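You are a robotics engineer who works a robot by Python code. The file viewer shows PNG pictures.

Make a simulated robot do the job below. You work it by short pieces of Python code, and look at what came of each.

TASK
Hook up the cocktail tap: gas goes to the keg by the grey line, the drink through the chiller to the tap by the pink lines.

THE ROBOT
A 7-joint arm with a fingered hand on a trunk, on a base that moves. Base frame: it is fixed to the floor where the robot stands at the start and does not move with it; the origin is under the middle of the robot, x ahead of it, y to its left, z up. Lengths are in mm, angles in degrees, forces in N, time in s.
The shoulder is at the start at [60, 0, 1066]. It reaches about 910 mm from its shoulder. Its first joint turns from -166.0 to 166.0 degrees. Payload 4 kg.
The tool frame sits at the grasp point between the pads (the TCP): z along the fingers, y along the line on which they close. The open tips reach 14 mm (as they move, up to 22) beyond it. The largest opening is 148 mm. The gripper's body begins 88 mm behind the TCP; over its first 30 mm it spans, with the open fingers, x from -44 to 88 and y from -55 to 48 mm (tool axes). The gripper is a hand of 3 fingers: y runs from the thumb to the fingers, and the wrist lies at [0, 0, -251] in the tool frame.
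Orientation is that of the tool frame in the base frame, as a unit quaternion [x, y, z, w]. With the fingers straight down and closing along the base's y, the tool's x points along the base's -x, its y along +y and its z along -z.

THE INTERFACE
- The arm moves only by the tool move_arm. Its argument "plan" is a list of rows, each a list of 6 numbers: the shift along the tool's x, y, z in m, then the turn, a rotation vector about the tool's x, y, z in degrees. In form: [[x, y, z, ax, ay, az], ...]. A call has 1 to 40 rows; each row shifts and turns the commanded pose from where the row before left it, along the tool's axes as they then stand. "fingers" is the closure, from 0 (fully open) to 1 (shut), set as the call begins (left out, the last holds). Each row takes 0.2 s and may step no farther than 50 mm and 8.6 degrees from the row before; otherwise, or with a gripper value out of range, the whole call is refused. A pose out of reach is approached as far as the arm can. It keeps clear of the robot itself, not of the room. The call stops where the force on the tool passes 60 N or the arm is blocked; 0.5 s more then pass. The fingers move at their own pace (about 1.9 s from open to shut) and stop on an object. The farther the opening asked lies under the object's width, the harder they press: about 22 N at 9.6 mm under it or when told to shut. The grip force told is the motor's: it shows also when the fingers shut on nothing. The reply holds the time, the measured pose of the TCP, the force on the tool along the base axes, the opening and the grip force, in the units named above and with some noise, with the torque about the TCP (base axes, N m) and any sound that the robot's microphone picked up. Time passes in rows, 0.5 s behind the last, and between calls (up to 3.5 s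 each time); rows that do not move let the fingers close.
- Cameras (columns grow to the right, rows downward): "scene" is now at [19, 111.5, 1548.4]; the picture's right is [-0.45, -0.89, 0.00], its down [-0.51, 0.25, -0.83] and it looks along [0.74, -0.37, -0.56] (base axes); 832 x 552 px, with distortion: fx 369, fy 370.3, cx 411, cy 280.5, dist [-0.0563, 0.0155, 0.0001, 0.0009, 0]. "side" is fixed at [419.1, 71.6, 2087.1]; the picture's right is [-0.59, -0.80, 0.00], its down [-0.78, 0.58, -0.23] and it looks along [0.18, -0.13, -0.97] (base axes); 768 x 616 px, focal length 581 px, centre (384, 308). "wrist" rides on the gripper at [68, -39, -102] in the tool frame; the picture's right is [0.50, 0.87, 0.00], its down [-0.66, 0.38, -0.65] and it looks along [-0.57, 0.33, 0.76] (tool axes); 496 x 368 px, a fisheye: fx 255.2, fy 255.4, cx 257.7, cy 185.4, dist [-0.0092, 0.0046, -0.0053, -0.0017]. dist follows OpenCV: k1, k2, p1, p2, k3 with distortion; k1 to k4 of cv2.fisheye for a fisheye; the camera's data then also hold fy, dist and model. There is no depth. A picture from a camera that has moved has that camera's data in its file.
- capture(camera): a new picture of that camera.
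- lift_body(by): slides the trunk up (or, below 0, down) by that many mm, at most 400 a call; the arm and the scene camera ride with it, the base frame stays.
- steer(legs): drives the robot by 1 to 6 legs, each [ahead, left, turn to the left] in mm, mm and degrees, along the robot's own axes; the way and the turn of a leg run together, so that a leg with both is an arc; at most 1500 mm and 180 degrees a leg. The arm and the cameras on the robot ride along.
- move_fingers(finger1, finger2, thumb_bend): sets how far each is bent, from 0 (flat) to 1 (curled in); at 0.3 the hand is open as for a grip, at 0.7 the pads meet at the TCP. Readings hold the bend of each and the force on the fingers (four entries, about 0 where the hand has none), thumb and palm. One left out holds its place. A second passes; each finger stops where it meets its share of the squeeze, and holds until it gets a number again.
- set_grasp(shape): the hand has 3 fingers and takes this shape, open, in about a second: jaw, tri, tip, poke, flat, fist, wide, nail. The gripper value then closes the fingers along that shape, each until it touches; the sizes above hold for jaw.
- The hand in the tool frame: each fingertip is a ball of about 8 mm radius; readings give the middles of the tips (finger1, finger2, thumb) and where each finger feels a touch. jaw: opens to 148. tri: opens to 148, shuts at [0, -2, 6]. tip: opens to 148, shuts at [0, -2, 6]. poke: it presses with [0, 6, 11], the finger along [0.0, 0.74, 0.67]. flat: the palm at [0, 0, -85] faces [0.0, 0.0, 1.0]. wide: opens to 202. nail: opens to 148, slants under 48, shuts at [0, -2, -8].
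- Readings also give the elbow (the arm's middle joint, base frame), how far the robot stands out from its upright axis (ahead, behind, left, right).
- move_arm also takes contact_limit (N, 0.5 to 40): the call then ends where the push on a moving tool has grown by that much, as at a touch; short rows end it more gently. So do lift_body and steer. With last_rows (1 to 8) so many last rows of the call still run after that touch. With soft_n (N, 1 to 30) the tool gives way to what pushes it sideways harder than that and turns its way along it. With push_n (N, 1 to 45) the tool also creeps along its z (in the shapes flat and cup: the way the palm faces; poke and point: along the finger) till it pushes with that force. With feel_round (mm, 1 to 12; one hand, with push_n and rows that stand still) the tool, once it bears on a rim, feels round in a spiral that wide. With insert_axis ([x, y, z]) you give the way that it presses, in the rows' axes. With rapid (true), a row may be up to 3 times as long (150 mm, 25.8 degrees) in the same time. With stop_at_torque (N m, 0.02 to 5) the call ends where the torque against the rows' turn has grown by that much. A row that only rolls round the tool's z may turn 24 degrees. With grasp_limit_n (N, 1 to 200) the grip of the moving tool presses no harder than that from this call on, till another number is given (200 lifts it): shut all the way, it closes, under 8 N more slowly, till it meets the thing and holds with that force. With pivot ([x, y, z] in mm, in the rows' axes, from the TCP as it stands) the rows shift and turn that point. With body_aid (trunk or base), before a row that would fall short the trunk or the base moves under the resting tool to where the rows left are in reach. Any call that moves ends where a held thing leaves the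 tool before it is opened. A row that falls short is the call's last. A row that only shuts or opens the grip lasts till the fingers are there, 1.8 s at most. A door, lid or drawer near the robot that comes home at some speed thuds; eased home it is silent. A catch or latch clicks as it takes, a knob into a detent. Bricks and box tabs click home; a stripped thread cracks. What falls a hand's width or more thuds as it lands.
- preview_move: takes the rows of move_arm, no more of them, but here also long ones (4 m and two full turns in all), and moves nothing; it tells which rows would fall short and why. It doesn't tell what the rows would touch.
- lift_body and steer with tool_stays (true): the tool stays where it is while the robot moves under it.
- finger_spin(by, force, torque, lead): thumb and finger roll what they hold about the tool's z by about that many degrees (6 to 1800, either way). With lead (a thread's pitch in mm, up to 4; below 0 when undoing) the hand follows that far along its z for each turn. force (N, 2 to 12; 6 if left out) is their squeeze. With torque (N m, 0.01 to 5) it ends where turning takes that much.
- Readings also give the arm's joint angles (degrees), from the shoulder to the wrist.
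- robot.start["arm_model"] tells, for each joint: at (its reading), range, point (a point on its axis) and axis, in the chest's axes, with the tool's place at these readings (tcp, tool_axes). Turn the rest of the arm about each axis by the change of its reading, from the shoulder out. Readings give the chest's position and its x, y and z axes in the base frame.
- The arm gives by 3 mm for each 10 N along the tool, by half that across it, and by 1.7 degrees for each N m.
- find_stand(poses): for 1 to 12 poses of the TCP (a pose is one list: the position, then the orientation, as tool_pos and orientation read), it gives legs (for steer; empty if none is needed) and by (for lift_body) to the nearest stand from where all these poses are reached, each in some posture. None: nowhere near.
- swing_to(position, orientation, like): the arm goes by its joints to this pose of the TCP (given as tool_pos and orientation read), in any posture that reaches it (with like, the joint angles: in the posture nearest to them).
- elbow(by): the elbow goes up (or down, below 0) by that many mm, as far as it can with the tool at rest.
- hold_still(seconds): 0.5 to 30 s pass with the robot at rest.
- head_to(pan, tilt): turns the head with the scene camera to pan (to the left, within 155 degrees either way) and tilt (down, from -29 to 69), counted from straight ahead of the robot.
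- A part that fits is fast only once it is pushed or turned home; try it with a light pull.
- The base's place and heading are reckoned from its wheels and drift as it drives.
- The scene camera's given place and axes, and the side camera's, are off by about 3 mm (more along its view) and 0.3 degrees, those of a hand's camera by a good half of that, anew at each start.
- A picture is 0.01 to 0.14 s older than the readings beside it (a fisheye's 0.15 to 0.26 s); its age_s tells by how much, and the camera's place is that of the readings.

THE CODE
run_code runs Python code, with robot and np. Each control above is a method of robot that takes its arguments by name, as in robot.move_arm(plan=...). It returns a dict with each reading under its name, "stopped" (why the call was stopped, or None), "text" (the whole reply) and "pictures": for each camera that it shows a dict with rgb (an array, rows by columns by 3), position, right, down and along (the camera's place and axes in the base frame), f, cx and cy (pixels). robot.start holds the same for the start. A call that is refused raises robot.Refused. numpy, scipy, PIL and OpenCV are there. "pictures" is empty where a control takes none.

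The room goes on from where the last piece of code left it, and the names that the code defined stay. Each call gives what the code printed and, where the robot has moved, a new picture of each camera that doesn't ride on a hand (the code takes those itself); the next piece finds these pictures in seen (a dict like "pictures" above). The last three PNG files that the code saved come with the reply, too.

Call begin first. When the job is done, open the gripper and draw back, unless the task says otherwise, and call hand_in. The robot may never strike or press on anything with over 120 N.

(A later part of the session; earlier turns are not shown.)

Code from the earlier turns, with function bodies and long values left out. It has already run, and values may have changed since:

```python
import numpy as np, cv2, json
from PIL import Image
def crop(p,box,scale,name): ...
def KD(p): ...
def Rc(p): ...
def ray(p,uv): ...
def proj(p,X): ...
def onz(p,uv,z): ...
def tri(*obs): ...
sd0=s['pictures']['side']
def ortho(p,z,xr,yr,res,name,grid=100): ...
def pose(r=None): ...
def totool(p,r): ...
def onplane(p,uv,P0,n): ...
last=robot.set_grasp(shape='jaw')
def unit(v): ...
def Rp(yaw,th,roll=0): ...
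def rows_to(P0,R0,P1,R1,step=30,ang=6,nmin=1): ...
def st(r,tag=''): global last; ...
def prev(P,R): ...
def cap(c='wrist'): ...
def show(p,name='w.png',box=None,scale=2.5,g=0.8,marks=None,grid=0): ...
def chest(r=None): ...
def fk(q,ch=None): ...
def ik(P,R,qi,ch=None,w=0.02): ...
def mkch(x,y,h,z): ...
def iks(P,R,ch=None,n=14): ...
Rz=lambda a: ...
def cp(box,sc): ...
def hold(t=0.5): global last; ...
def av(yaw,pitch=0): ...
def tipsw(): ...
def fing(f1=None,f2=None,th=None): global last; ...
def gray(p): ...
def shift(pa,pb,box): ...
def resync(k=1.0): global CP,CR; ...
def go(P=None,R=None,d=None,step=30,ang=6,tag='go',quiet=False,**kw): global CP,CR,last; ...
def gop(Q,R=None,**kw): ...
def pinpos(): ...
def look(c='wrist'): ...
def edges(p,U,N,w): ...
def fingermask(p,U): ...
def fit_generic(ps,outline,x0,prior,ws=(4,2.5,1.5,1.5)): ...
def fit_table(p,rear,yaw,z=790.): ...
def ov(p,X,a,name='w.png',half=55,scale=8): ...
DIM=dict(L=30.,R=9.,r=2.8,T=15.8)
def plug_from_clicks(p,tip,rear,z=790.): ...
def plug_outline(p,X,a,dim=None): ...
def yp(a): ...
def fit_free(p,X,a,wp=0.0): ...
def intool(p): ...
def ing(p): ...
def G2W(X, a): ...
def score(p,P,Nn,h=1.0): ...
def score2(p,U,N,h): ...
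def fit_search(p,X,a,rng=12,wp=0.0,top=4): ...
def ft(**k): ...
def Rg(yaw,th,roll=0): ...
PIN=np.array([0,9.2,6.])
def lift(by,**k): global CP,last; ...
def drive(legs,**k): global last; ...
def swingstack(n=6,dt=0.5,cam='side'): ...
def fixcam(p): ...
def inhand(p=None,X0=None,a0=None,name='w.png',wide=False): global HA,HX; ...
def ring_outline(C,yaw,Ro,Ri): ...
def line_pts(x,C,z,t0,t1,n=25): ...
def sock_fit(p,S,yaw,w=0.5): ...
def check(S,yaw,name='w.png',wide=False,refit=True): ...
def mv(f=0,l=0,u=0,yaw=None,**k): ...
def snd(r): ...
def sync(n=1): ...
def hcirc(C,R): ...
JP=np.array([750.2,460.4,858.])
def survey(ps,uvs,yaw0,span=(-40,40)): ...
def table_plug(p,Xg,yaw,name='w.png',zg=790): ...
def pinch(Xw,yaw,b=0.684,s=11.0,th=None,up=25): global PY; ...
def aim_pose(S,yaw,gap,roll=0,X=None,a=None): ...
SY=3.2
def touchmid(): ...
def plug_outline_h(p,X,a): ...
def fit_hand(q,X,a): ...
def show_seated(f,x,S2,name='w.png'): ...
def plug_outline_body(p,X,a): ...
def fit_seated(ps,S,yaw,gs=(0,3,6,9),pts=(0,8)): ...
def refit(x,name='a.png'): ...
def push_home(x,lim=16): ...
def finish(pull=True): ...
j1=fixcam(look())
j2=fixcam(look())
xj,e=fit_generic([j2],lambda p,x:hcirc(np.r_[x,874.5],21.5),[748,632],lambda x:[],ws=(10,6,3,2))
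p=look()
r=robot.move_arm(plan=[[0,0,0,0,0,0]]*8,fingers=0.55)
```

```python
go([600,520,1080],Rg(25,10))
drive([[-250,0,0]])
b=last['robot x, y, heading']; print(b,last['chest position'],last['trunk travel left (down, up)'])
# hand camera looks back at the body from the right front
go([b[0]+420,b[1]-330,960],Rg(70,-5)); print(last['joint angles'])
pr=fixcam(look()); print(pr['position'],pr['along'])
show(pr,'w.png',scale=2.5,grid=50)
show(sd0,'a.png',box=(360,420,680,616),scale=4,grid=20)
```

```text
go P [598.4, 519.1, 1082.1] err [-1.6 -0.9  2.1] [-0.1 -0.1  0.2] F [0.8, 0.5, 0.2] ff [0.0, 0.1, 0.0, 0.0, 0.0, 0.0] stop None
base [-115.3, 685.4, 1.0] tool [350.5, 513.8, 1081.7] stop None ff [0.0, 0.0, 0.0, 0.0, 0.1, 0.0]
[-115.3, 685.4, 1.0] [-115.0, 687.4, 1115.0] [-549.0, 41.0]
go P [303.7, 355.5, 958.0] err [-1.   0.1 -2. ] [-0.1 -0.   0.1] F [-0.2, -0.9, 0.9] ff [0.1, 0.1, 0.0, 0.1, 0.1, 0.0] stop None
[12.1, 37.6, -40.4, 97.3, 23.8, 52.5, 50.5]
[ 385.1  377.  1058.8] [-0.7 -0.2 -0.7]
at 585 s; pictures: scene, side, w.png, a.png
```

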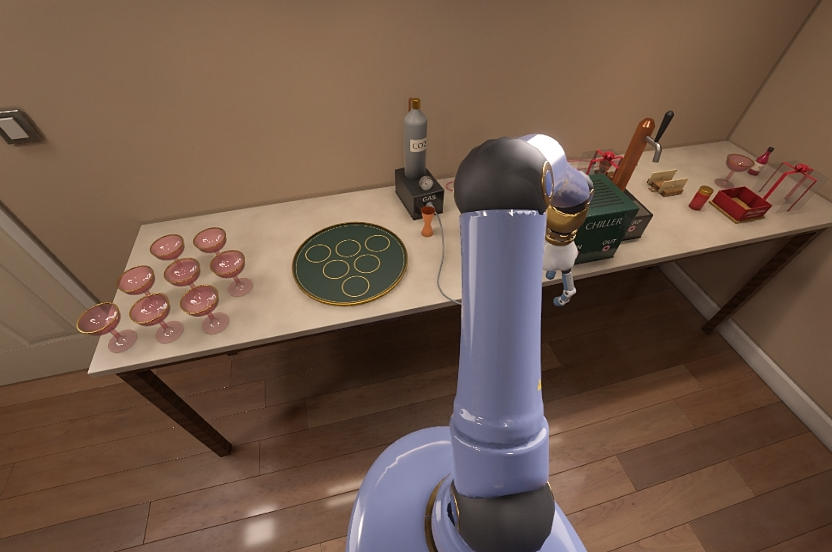

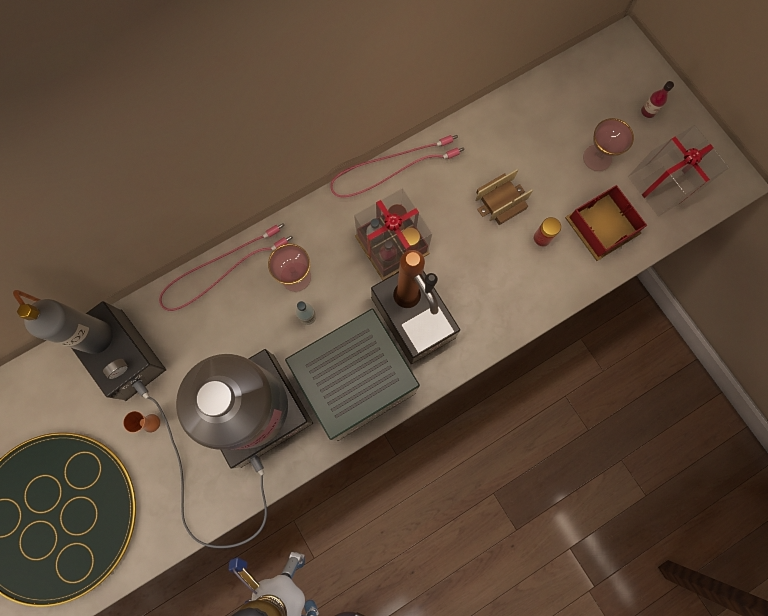

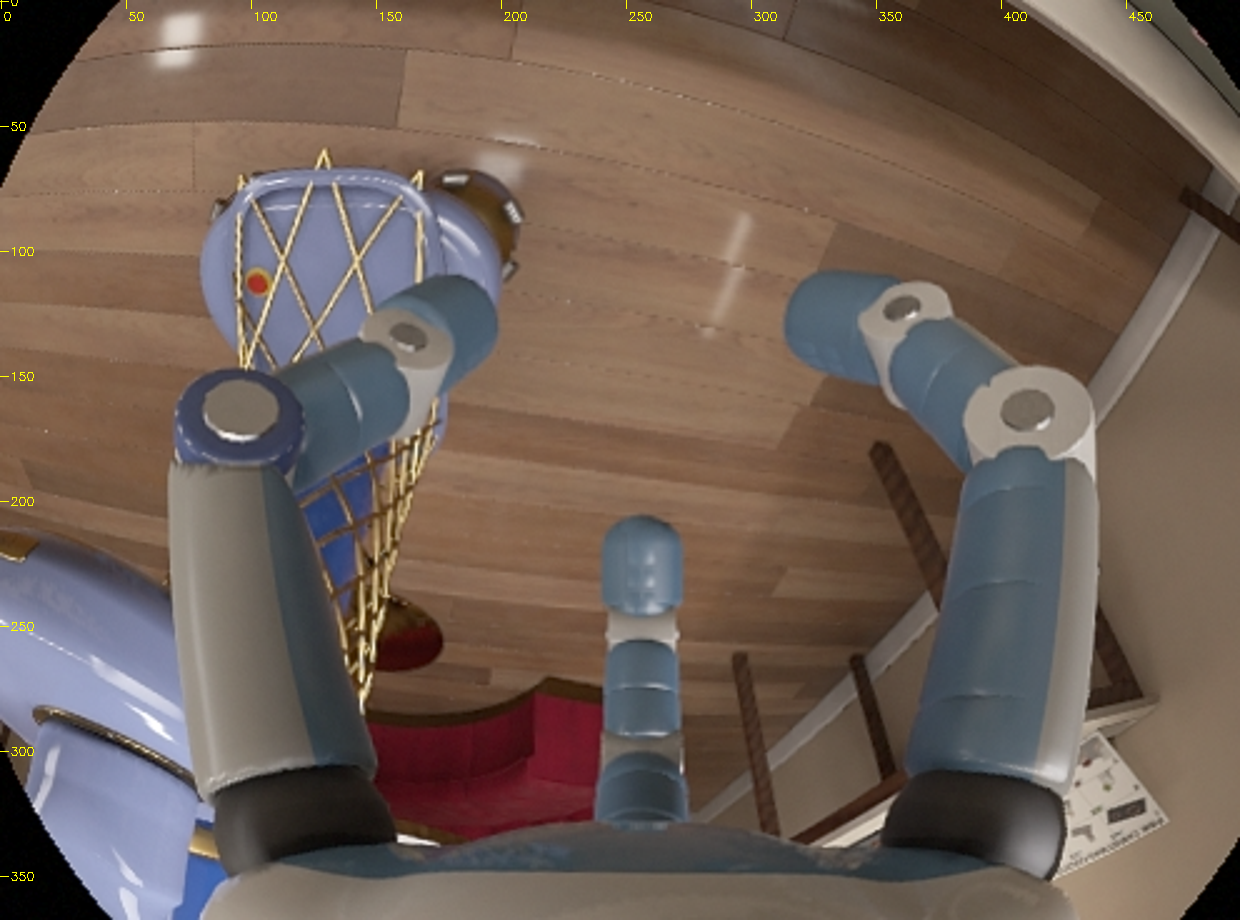

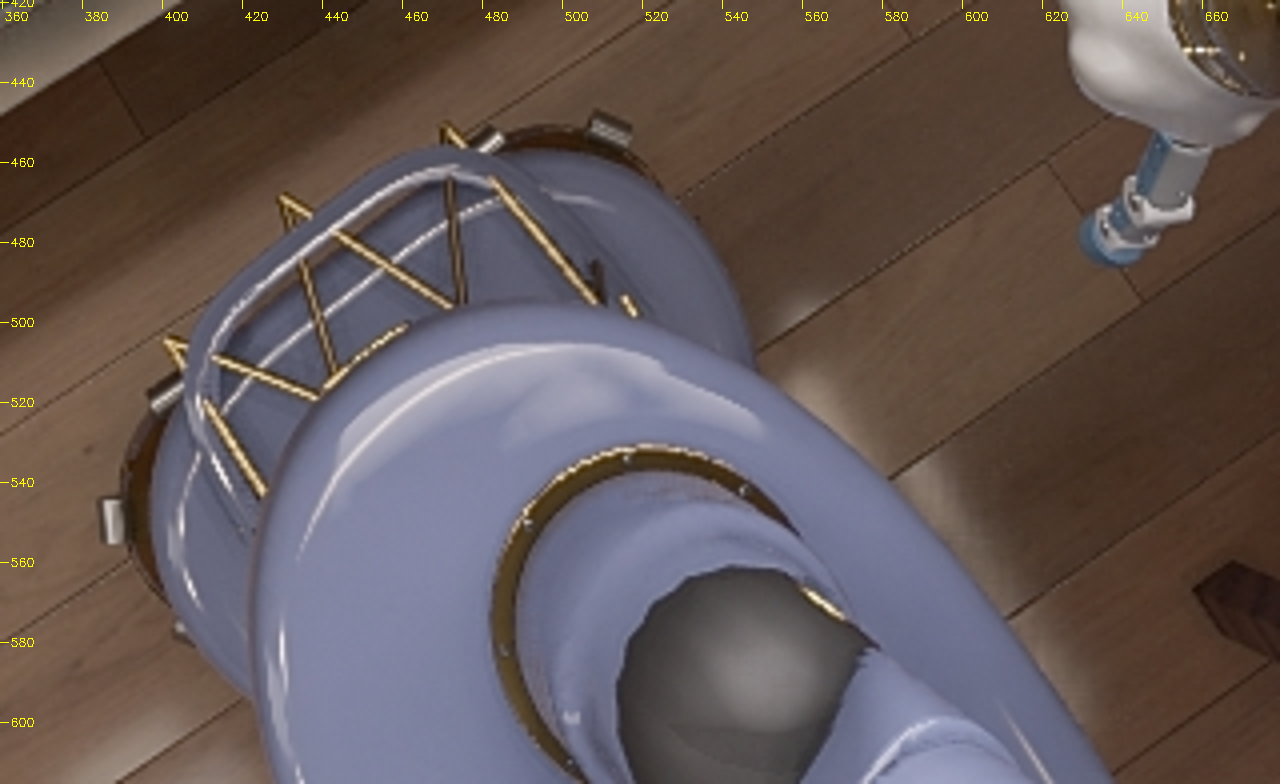

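```python
A=cp((360,420),4)
for z in (700,750,800): print(z,'front',onz(sd0,A(350,372),z),'left',onz(sd0,A(252,590),z),'right',onz(sd0,A(790,392),z),'ring',onz(sd0,A(528,505),z))
def rel(p,b,zc):
    q=dict(p); M=Rz(-b[2]); q['position']=M@(p['position']-[b[0],b[1],zc-1066])
    for k in('right','down','along'): q[k]=M@p[k]
    return q
prr=rel(pr,b,1115); jr=rel(j1,[134.5,691.4,0.8],1115)
o,d=ray(jr,(320,293.5)); print('front sightline',[(o+d*(x-o[0])/d[0]).round() for x in (260,230,200)])
print('badge',tri((prr,(6,217.5)),(jr,(293,311))))
print('lattice tip',tri((prr,(129.5,60.5)),(sd0,A(283,197))))
print('edge',[onz(sd0,u,781).round() for u in [(95,616),(400,425),(640,270)]])
print('wall',[onz(sd0,u,781).round() for u in [(0,365),(250,228),(500,90)]])
```

```text
700 front [211.3  47.2 700. ] left [152.8 161.4 700. ] right [  55.1 -146.5  700. ] ring [ 96.4  10.3 700. ]
750 front [218.8  48.  750. ] left [162.4 158.2 750. ] right [  68.3 -138.6  750. ] ring [108.   12.5 750. ]
800 front [226.3  48.9 800. ] left [172.  154.9 800. ] right [  81.4 -130.8  800. ] ring [119.6  14.7 800. ]
front sightline [array([260., -28., 824.]), array([230., -20., 811.]), array([200., -11., 797.])]
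badge (array([217. ,  40.8, 824.7]), array([1.6, 1.6]))
lattice tip (array([270.7,   1. , 214.2]), array([0.8, 0.8]))
edge [array([494., 755., 781.]), array([430.,  20., 781.]), array([ 382., -646.,  781.])]
wall [array([1072.,  667.,  781.]), array([1012.,   32.,  781.]), array([ 946., -681.,  781.])]
at 585 s; pictures: none, as the robot has not moved
```

```python
go([b[0]+380,b[1]-200,1120],Rg(110,0))
go(R=Rg(190,0),ang=8); go(R=Rg(265,0),ang=8); print(last['joint angles'])
fing(0.55,0.55,None); fing(None,None,1.0); fing(0.61,0.61,None)
drive([[70,0,-5.8]])
b=last['robot x, y, heading']
drive([[0,-1130,0]])
robot.head_to(pan=0,tilt=45); hold()
```

```text
go P [264.3, 484.3, 1119.4] err [-0.4 -1.1 -0.6] [-0.3 -0.2 -0.1] F [-0.2, -0.7, 0.3] ff [0.1, 0.0, 0.0, 0.0, 0.0, 0.0] stop None
go P [263.9, 485.5, 1119.0] err [-0.8  0.1 -1. ] [-0.2 -0.1  0.1] F [-0.4, 0.7, 0.4] ff [0.0, 0.0, 0.1, 0.1, 0.1, 0.0] stop None
go P [263.8, 484.4, 1119.8] err [-0.9 -1.  -0.2] [ 0.1 -0.   0.1] F [0.0, -0.1, 0.5] ff [0.0, 0.0, 0.1, 0.0, 0.1, 0.0] stop None
[7.9, 4.9, -27.1, 105.7, 2.5, 70.0, -120.0]
fing [0.55, 0.55, 0.52] [[30.3, 17.6, 6.0], [-30.9, 18.6, 5.4], [-0.2, -41.8, 6.0]] ff [0.1, 0.1, 0.0, 0.1, 0.1, 0.0] grip 0.1 F [0.6, -1.5, 0.6]
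fing [0.55, 0.55, 1.0] [[30.3, 17.6, 6.0], [-30.9, 18.6, 5.4], [0.5, 26.7, -35.5]] ff [0.0, 0.0, 0.0, 0.0, 0.1, 0.1] grip 0.0 F [-0.5, 0.0, -0.5]
fing [0.61, 0.61, 1.0] [[20.8, 12.4, 6.2], [-20.5, 11.7, 6.4], [0.1, 28.2, -38.0]] ff [0.0, 0.0, 0.0, 0.0, 0.0, 0.1] grip 0.0 F [0.3, 0.1, 0.4]
base [-46.2, 686.4, -5.0] tool [311.3, 445.8, 1119.9] stop None ff [0.0, 0.0, 0.0, 0.0, 0.0, 0.0]
base [-136.4, -448.0, -4.8] tool [219.0, -686.6, 1119.0] stop None ff [0.0, 0.1, 0.0, 0.0, 0.0, 0.0]
at 608 s; pictures: scene, side
```

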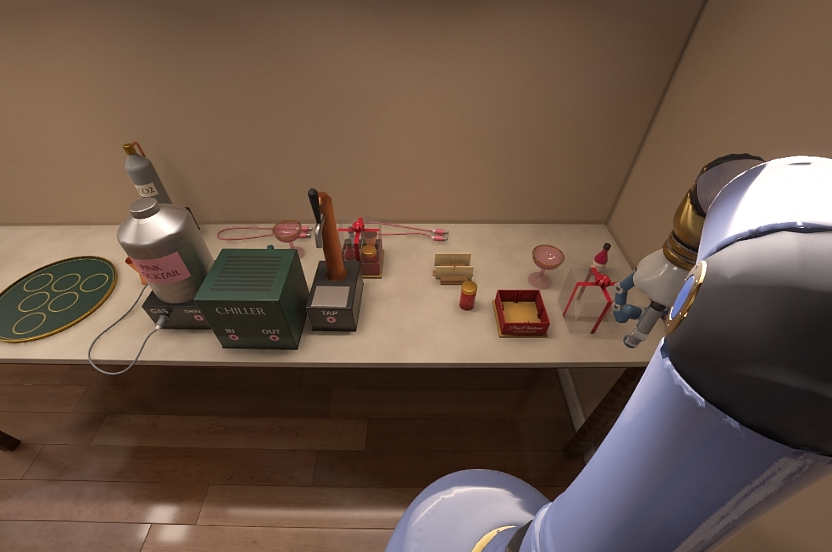

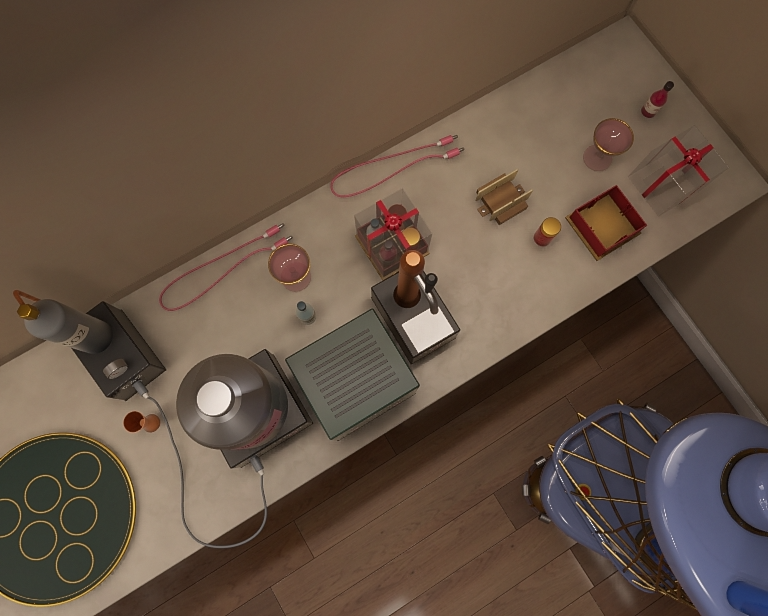

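```python
p=look('scene')
LM={'kegtop':(644.8,252.8,1124.8),'taptop':(641,-152.5,1129.2),'chTFL':(486,145.9,971.1),'chTFR':(466.5,-47.1,974.7),'pinkR1':(909.5,-483.2,792),'pinkR2':(874.2,-474.9,792),'tapFR':(513.6,-198.8,875.4)}
show(p,'a.png',box=(100,170,580,390),scale=3,marks=proj(p,list(LM.values())+[[430,20,781],[382,-646,781],[400,-400,781]]),grid=20)
b=last['robot x, y, heading']
for u in [(300,363),(450,363),(600,363)]:
    E=onz(p,u,781); print(E,(E-[b[0],b[1],0])@Rz(b[2]))
robot.head_to(pan=-150,tilt=55); q=look('scene'); show(q,'b.png',scale=1.4,grid=50); robot.head_to(pan=0,tilt=45)
```

```text
[424.  -63.3 781. ] [526.3 430.1 781. ]
[ 392.6 -440.2  781. ] [526.6  51.9 781. ]
[ 356.8 -820.2  781. ] [ 522.6 -329.8  781. ]
at 614 s; pictures: scene, side, a.png, b.png
```

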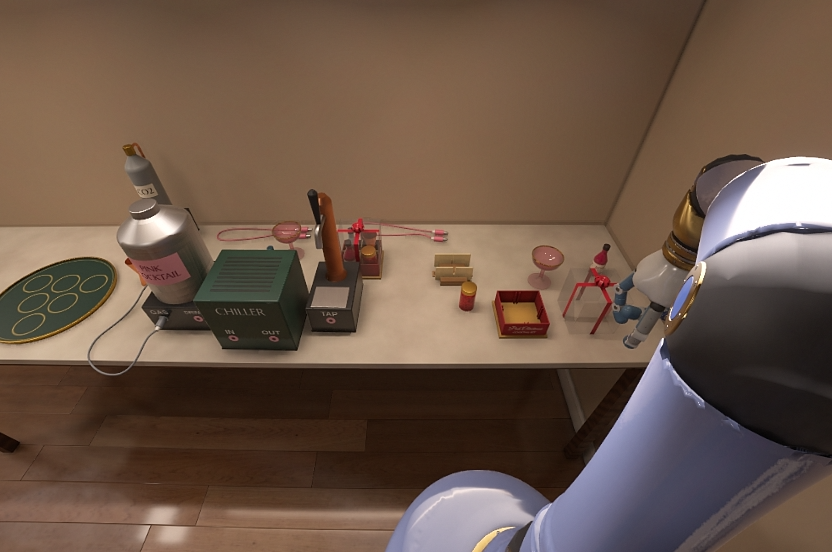

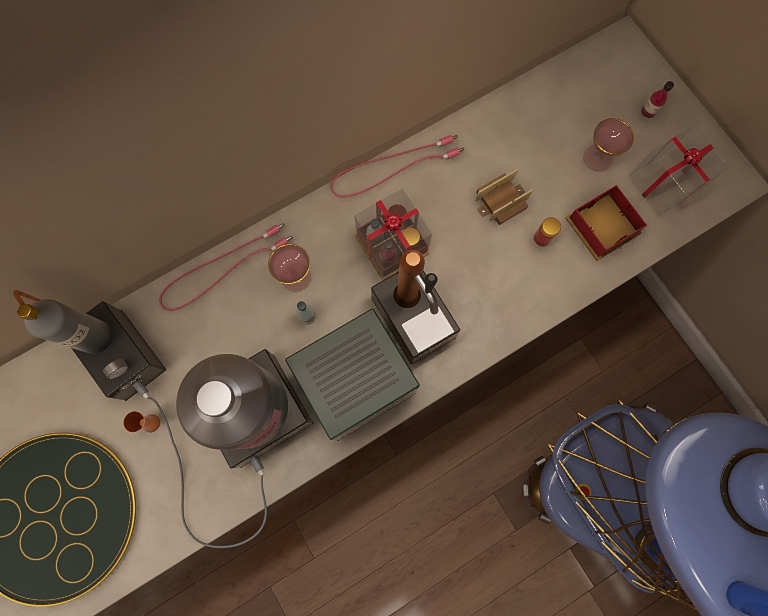

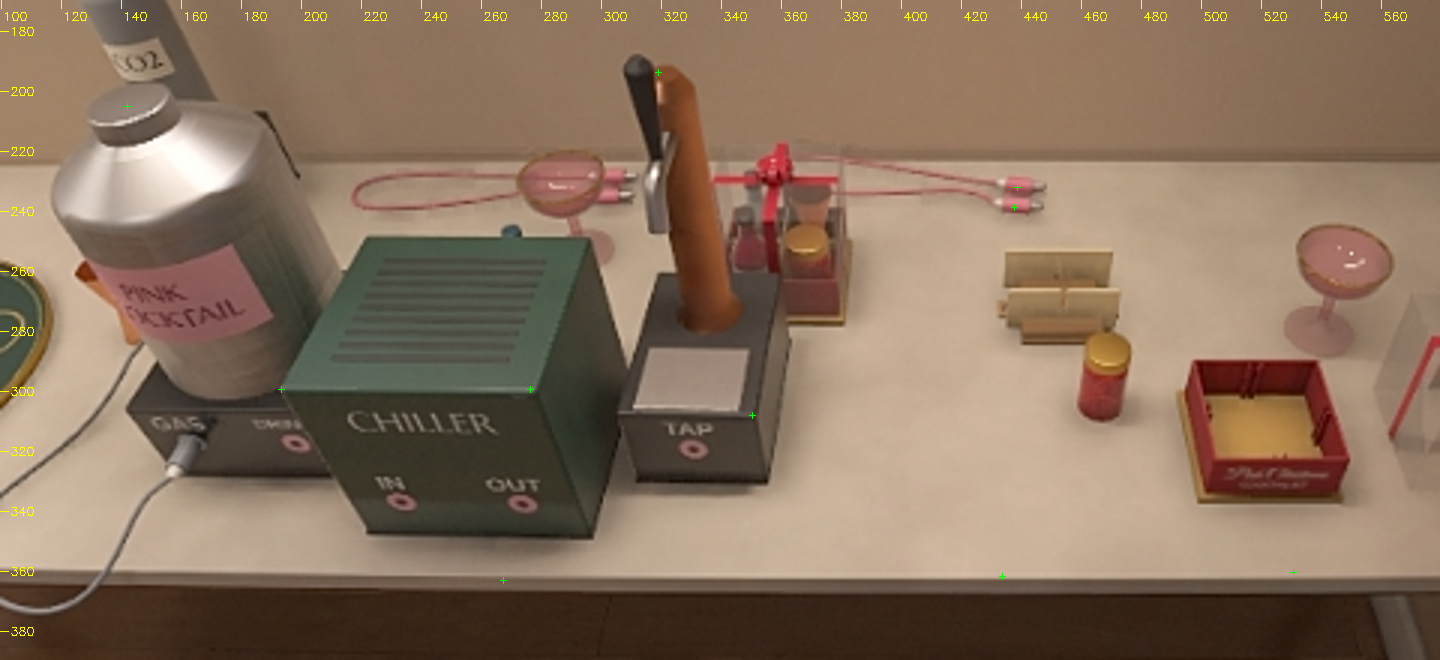

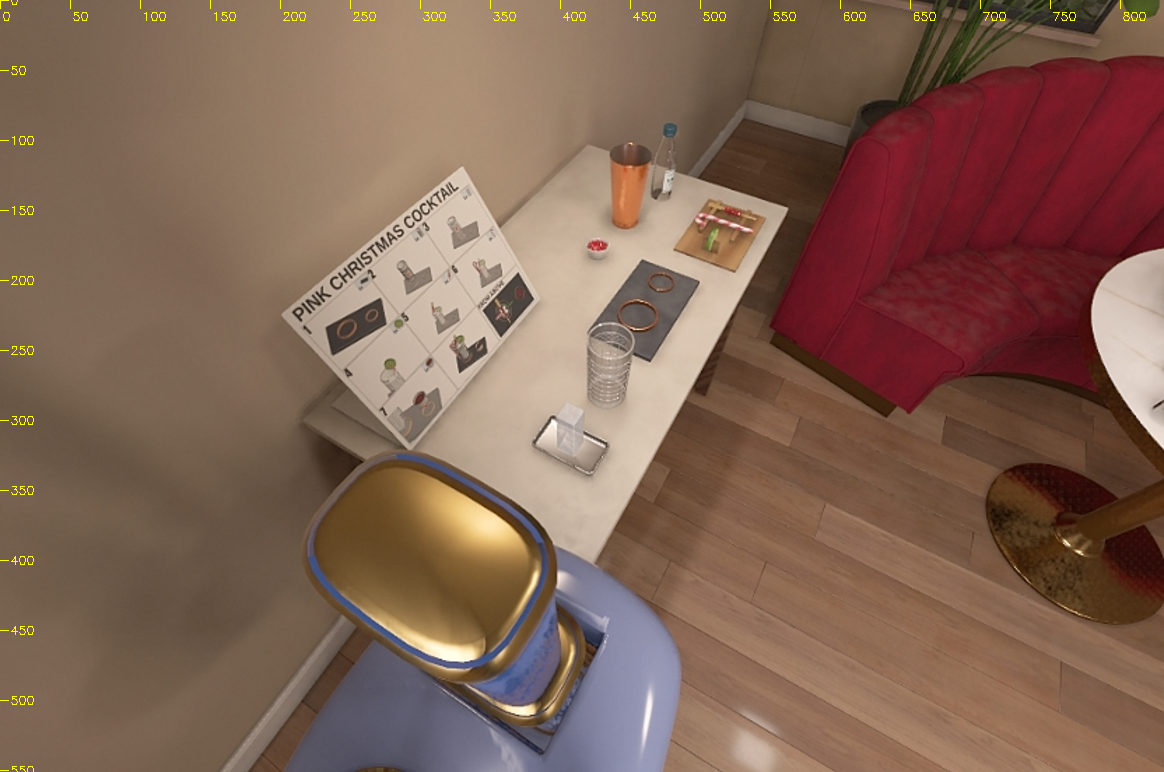

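```python
for u in [(303,421),(365,458),(787,208),(595,563)]: print(onz(q,np.array(u)/1.4,781))
drive([[266,0,0]])
b=last['robot x, y, heading']
yR=-100
def Rv(yaw,lean,th=0):
    # near-upright pinch across a plug heading 'yaw'; hand leaning toward the robot (roll about the plug)
    return Rp(yaw,th,lean)
R=Rv(yR,15); print(R[:,2])
prev(np.array([850,-475,900])-R@PIN,R)
```

```text
[-483.2 -979.1  781. ]
[-472.  -827.4  781. ]
[-1492.5  -313.6   781. ]
[-477.8 -396.2  781. ]
base [133.7, -471.6, -4.6] tool [488.4, -707.3, 1118.2] stop None ff [0.0, 0.0, 0.0, 0.0, 0.0, 0.0]
[ 0.3 -0.  -1. ]
every row is in reach
fingertips at the last pose, as now bent (base frame): [[832.0, -469.0, 896.0], [872.0, -476.0, 907.0], [844.0, -455.0, 944.0]]
at 618 s; pictures: scene, side
```

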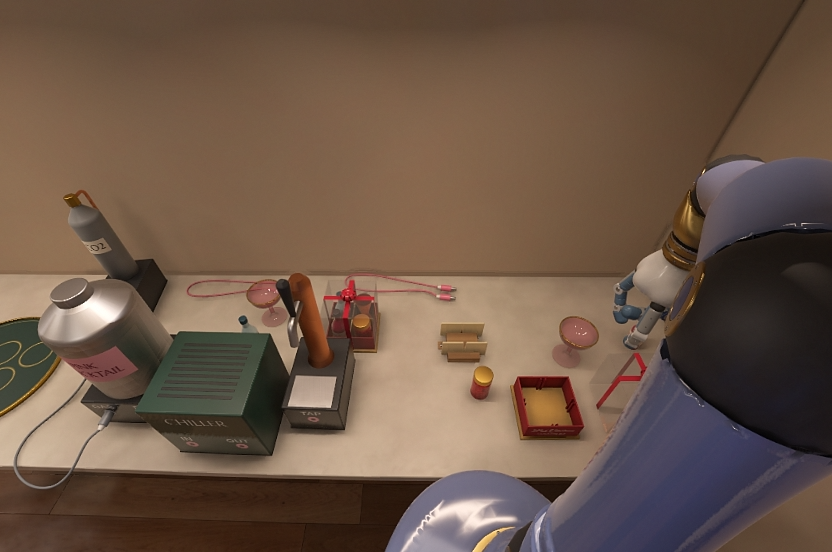

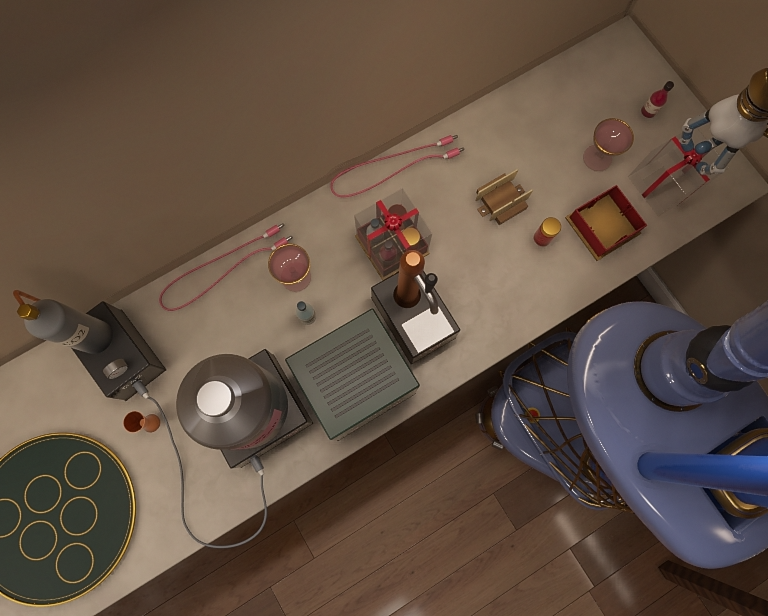

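```python
print(tri((seen['scene'],(441,323.5)),(seen['side'],(478,189))),tri((seen['scene'],(483.5,323.5)),(seen['side'],(517,170))))
R=Rv(yR,12)
gop([800,-480,980],R); print(last['joint angles'])
gop([858,-470,850],step=15); sync(); print(last['joint angles'],last['chest position'])
p=look(); f=fixcam(p); print(f['position']); show(f,'w.png',scale=2.5,grid=50,marks=proj(f,[[874,-475,790],[909,-483,790]]))
```

```text
(array([ 754.1, -447.8,  828.8]), array([0.8, 0.8])) (array([ 737.2, -552.1,  835.9]), array([2.8, 2.8]))
go P [799.3, -488.9, 986.0] err [ 2.1 -0.1  0.1] [ 0.1  0.  -0.1] F [0.3, -0.1, -0.2] ff [0.0, 0.1, 0.0, 0.0, 0.0, 0.1] stop None
[-13.2, 42.4, -15.2, 74.4, 10.7, 52.6, -87.1]
go P [858.0, -480.1, 858.0] err [ 2.8 -1.3  2.1] [ 0.2 -0.1 -0.1] F [0.2, -0.3, -0.5] ff [0.1, 0.0, 0.0, 0.1, 0.0, 0.0] stop None
[-10.6, 63.6, -12.1, 57.2, 11.4, 48.2, -84.8] [130.9, -471.5, 1113.6]
[ 762.6 -502.   942.7]
at 624 s; pictures: scene, side, w.png
```

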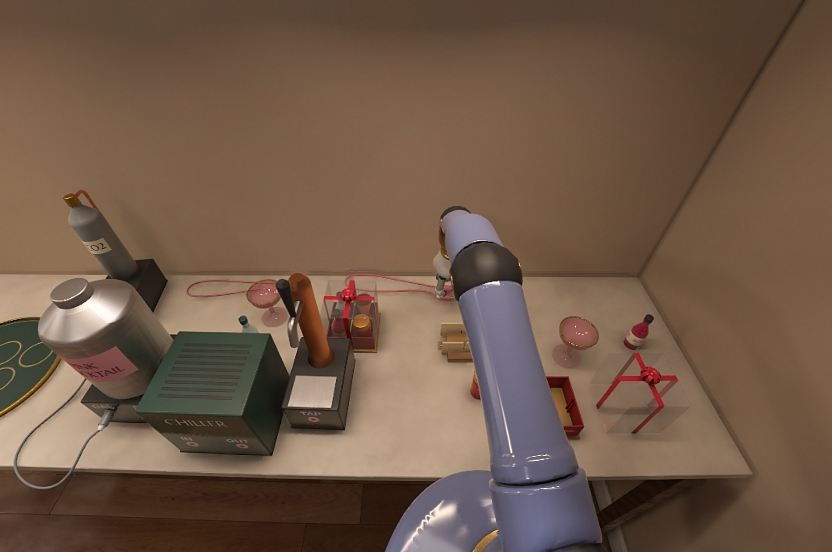

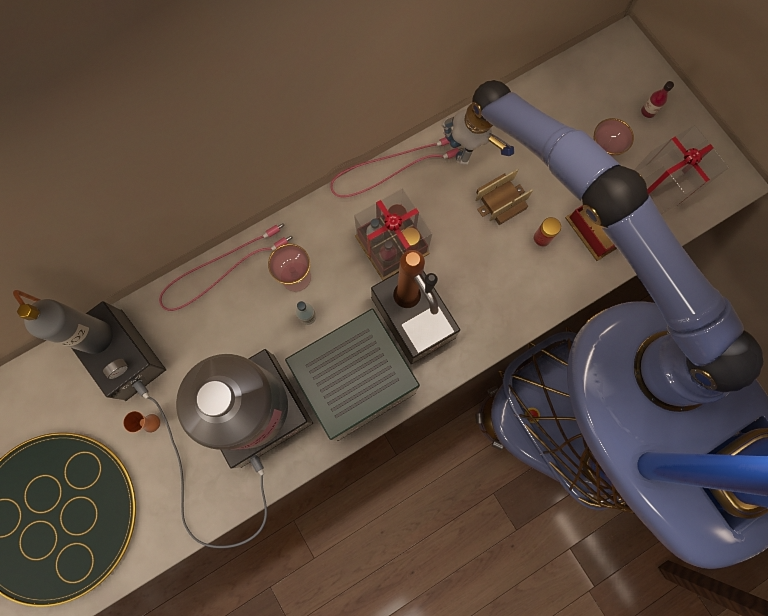

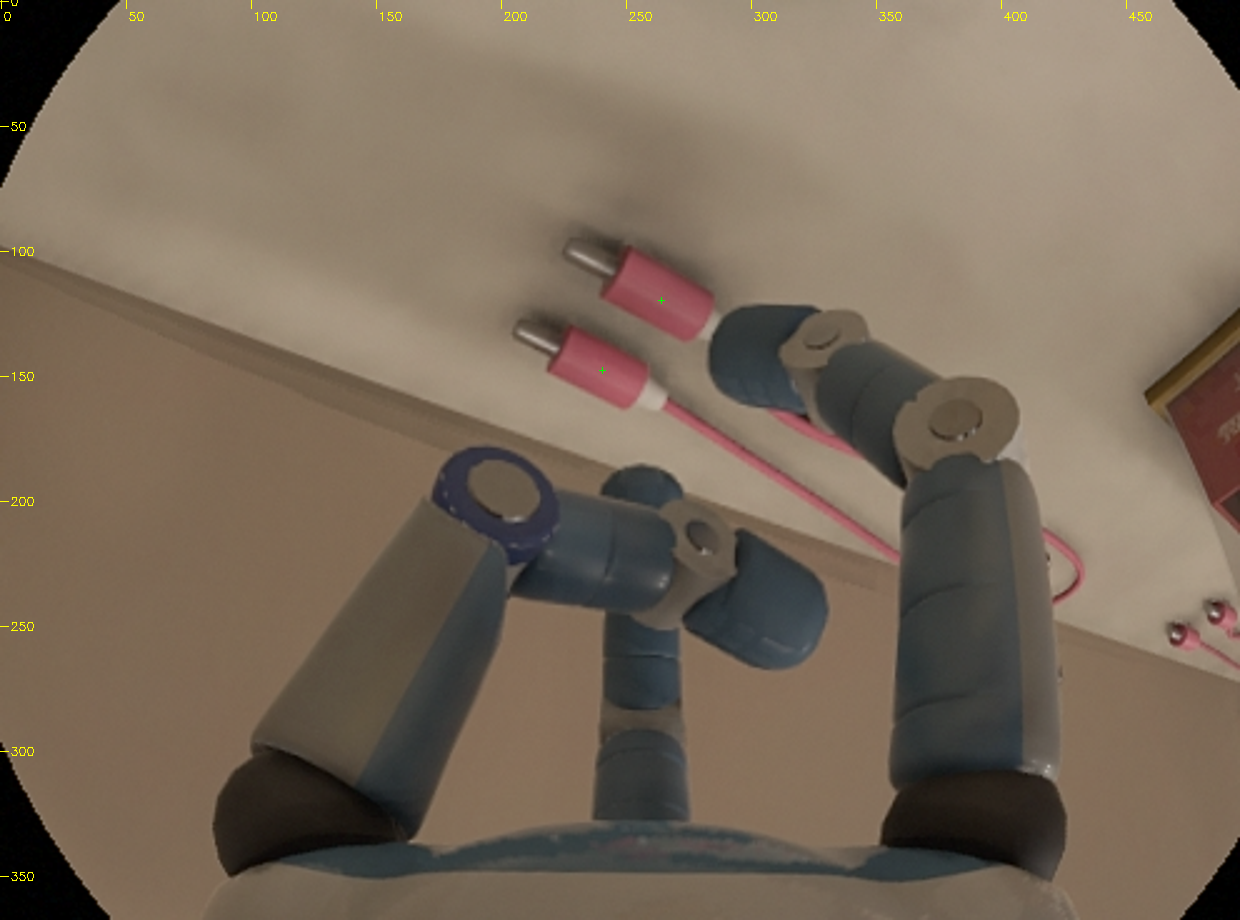

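```python
gop([850,-440,835],step=10); f2=fixcam(look())
DIMG=dict(DIM)
def outl(p,x,k):
    d=dict(L=x[0],R=x[1],r=x[2],T=x[3],b0=x[4],s0=-0.3,b1=x[5],bl=10.4)
    P,N=plug_outline(p,np.r_[x[6:8],x[9]],av(x[8]),d); return P,N
res={}
for nm,tip,rear in (('near',(230,100),(279,126)),('far',(210,132),(255,155))):
    t=onz(f,tip,790); bb=onz(f,rear,790); a=unit(t-bb); y=yp(a)[0]
    x0=np.r_[30,9,4.5,18,5.95,3.85,bb[:2],y,790]
    x,e=fit_generic([f,f2],lambda p,x:outl(p,x,0),x0,lambda x:[0.2*(x[4]-5.95),0.3*(x[5]-3.85),0.1*(x[9]-790)],ws=(5,3,2,1.5,1.5)); print(nm,x.round(2).tolist(),e); res[nm]=x
c=proj(f2,[890,-478,790]); show(f2,'w.png',box=(c[0]-70,c[1]-55,c[0]+70,c[1]+55),scale=8,marks=proj(f2,np.vstack([outl(f2,res[k],0)[0] for k in res])),grid=10)
```

```text
go P [847.7, -447.5, 839.1] err [ 0.5  1.4 -1.7] [-0.  -0.2 -0.1] F [-0.1, -0.3, 0.2] ff [0.0, 0.1, 0.0, 0.0, 0.1, 0.0] stop None
near [30.43, 7.89, 3.63, 16.01, 2.57, 2.0, 874.87, -462.17, -103.34, 792.67] 0.19176907817164782
far [30.27, 8.64, 2.63, 16.02, 3.75, -0.68, 909.23, -469.92, -104.11, 792.87] 0.22885706909603964
at 626 s; pictures: scene, side, w.png
```

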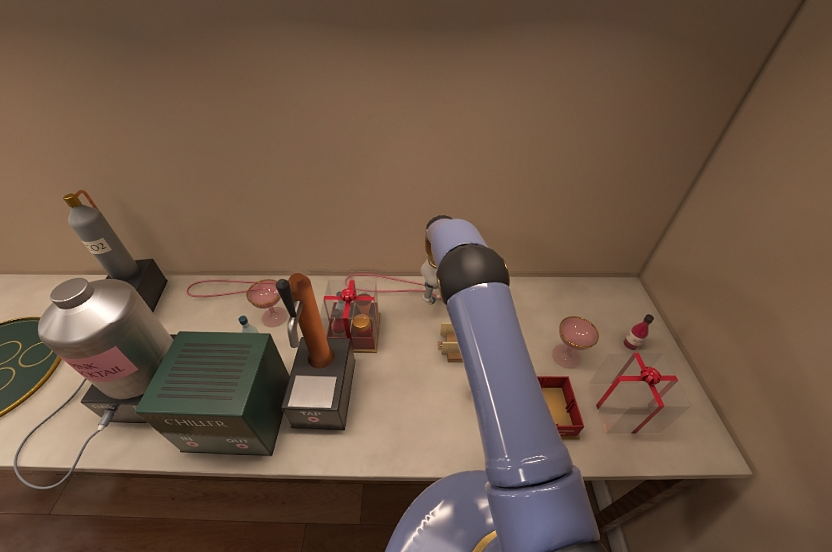

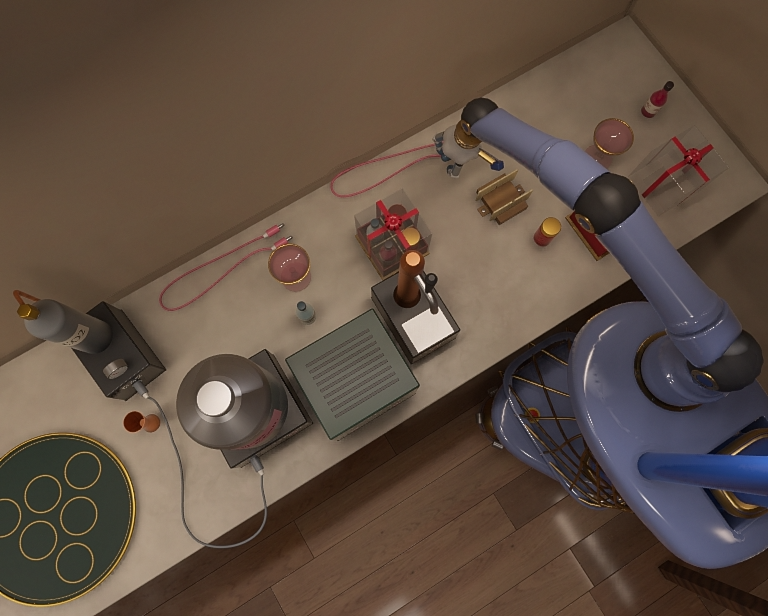

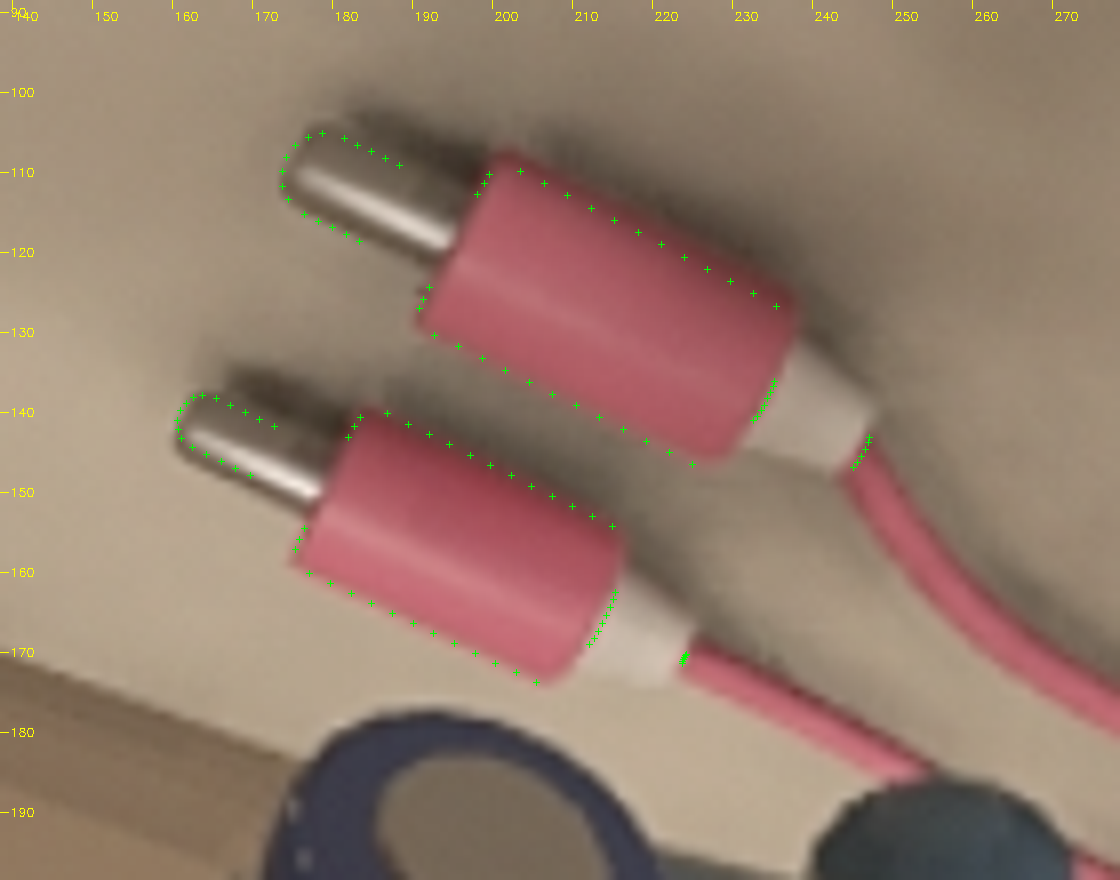

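```python
DIM.update(r=3.95,T=16.0)
X,a,e,sc=fit_search(f2,np.array([875,-462,790.]),av(-103.5),rng=4,wp=0.3); print(X,yp(a),e,sc)
Xn,yn,e=fit_table(f2,[875,-462],-103.5,791); print(Xn,yn,e)
R=Rv(yn,7); Q=Xn+13*av(yn)
r=prev(Q-R@PIN,R)
gop(Q+[0,0,30],R,step=8); print(last['joint angles'])
fing(0.625,0.625,None)
p=look(); f=fixcam(p); Xn,yn2,e=fit_table(f,Xn,yn,791); print(Xn,yn2,e); ov(f,Xn,av(yn2))
```

```text
[ 877.3 -463.   790.5] [-105.    -0.3] 0.3514082718094075 1.134197389926156
[ 875.  -462.7  791. ] -102.54637909510487 0.16965209043954738
every row is in reach
fingertips at the last pose, as now bent (base frame): [[852.0, -469.0, 791.0], [893.0, -479.0, 796.0], [871.0, -457.0, 837.0]]
go P [869.3, -483.6, 826.2] err [-0.1  0.6 -0.8] [-0.3 -0.2 -0.1] F [0.2, -0.2, -0.4] ff [0.1, 0.1, 0.1, 0.0, 0.0, 0.0] stop None
[-8.2, 75.6, -12.0, 37.1, 11.1, 61.0, -80.9]
fing [0.62, 0.62, 1.0] [[20.7, 10.7, 6.2], [-19.5, 10.3, 6.3], [0.1, 28.2, -38.0]] ff [0.0, 0.0, 0.1, 0.1, 0.0, 0.0] grip 0.1 F [-0.2, 0.3, -0.2]
[ 875.9 -462.7  791. ] -107.05670003029249 0.26526009055561733
at 630 s; pictures: scene, side, w.png
```

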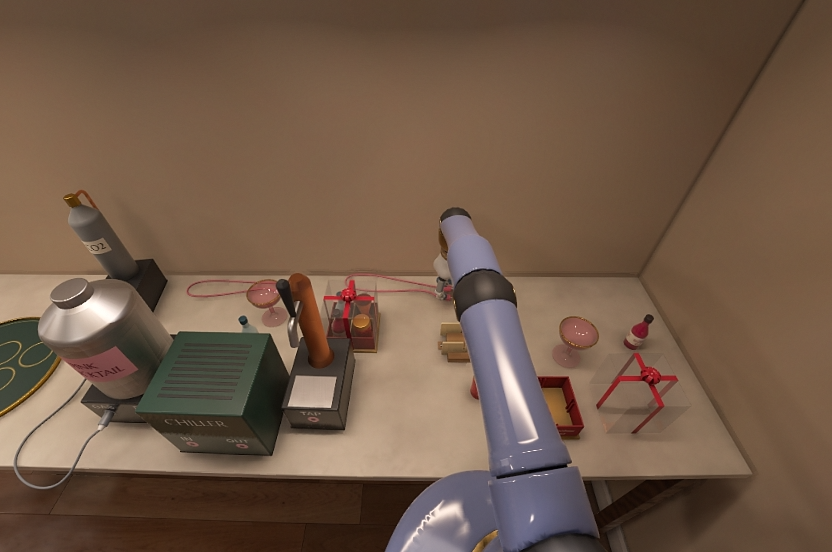

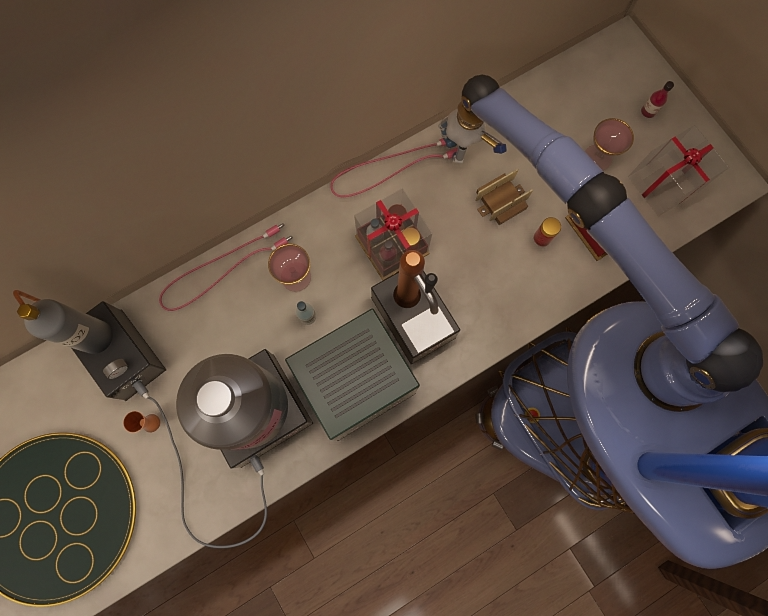

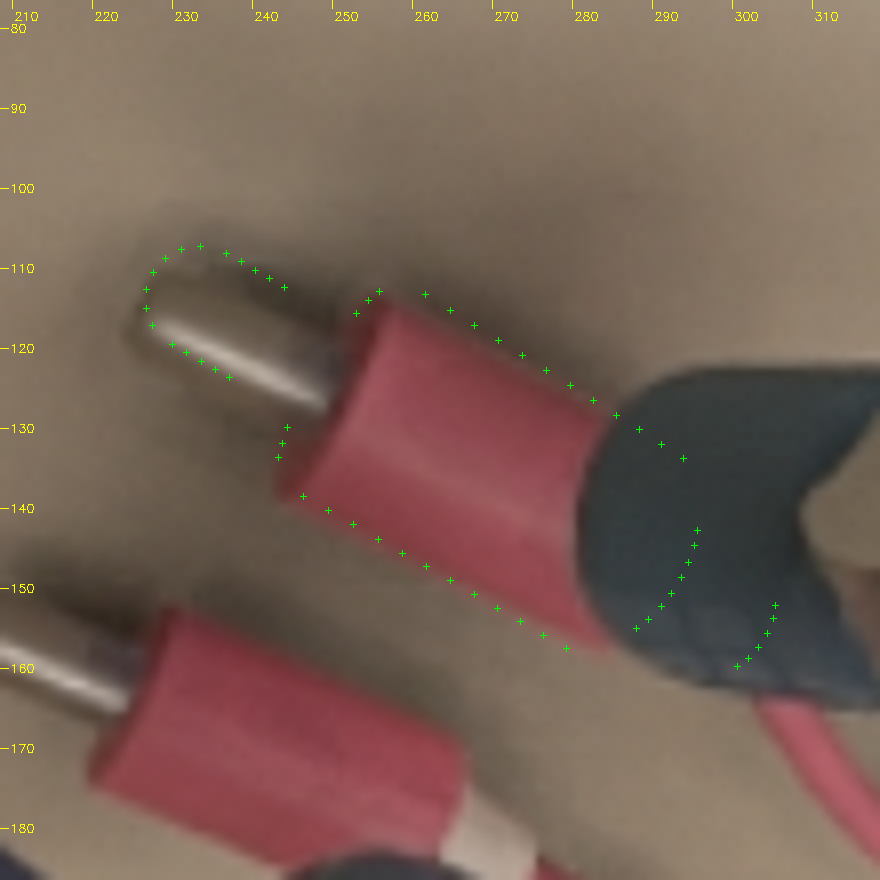

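```python
def vpinch(Q,b=0.684):
    gop(Q+[0,0,14],step=3,quiet=True,contact_limit=3)
    fing(0.632,0.632,None)
    r=gop(Q+[0,0,-3],step=0.8,contact_limit=1.5); print(last.get('touch'),pinpos())
    for i in range(4):
        hold()
        if last['finger forces'][0]<0.25 and i>0: break
        go(d=[0,0,0.6],quiet=True)
    fing(b,b,None); print(last.get('touch'))
    go(d=[0,0,12],step=3)
    pA=look(); hold(8); pB=look(); print(last['fingertips'],last.get('touch'),last['finger forces'])
    Image.fromarray(np.hstack([show(p,None,box=(190,100,330,230),scale=5) for p in (pA,pB)])).save('w.png')
vpinch(Q)
```

```text
fing [0.63, 0.63, 1.0] [[17.5, 9.9, 6.0], [-17.7, 10.6, 6.4], [0.1, 28.2, -38.0]] ff [0.0, 0.0, 0.0, 0.0, 0.0, 0.0] grip 0.0 F [-1.0, -0.9, -0.7]
go P [870.1, -484.0, 798.0] err [0.7 0.2 4. ] [-0.3 -0.2 -0.1] F [-0.3, -0.2, 1.1] ff [0.9, 0.1, 0.1, 0.0, 0.0, 0.0] stop stopped in row 20: the force on the tool changed by as much as was asked; the commanded pose now lies on the row's line, as far along as the tool got
[[18.8, 6.4, 14.6], None, None] [ 872.9 -475.2  792. ]
fing [0.65, 0.65, 0.99] [[13.1, 6.0, 7.8], [-14.5, 5.8, 7.8], [0.1, 28.2, -38.0]] ff [10.9, 10.8, 0.1, 0.1, 0.0, 0.0] grip 10.9 F [-0.7, 0.8, 2.9]
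[[7.7, 6.0, 8.9], [-9.3, 6.0, 9.7], None]
go P [870.9, -483.0, 809.2] err [ 0.8  1.  -1.4] [-0.  0.  0.] F [0.2, 0.4, 0.1] ff [10.0, 9.8, 0.1, 0.1, 0.1, 0.0] stop None
[[13.6, 6.7, 8.0], [-14.3, 7.1, 8.8], [0.1, 28.2, -38.0]] [[7.8, 6.0, 9.1], [-9.0, 5.7, 8.3], None] [9.9, 9.9, 0.0, 0.0, 0.0, 0.0]
at 651 s; pictures: scene, side, w.png
```

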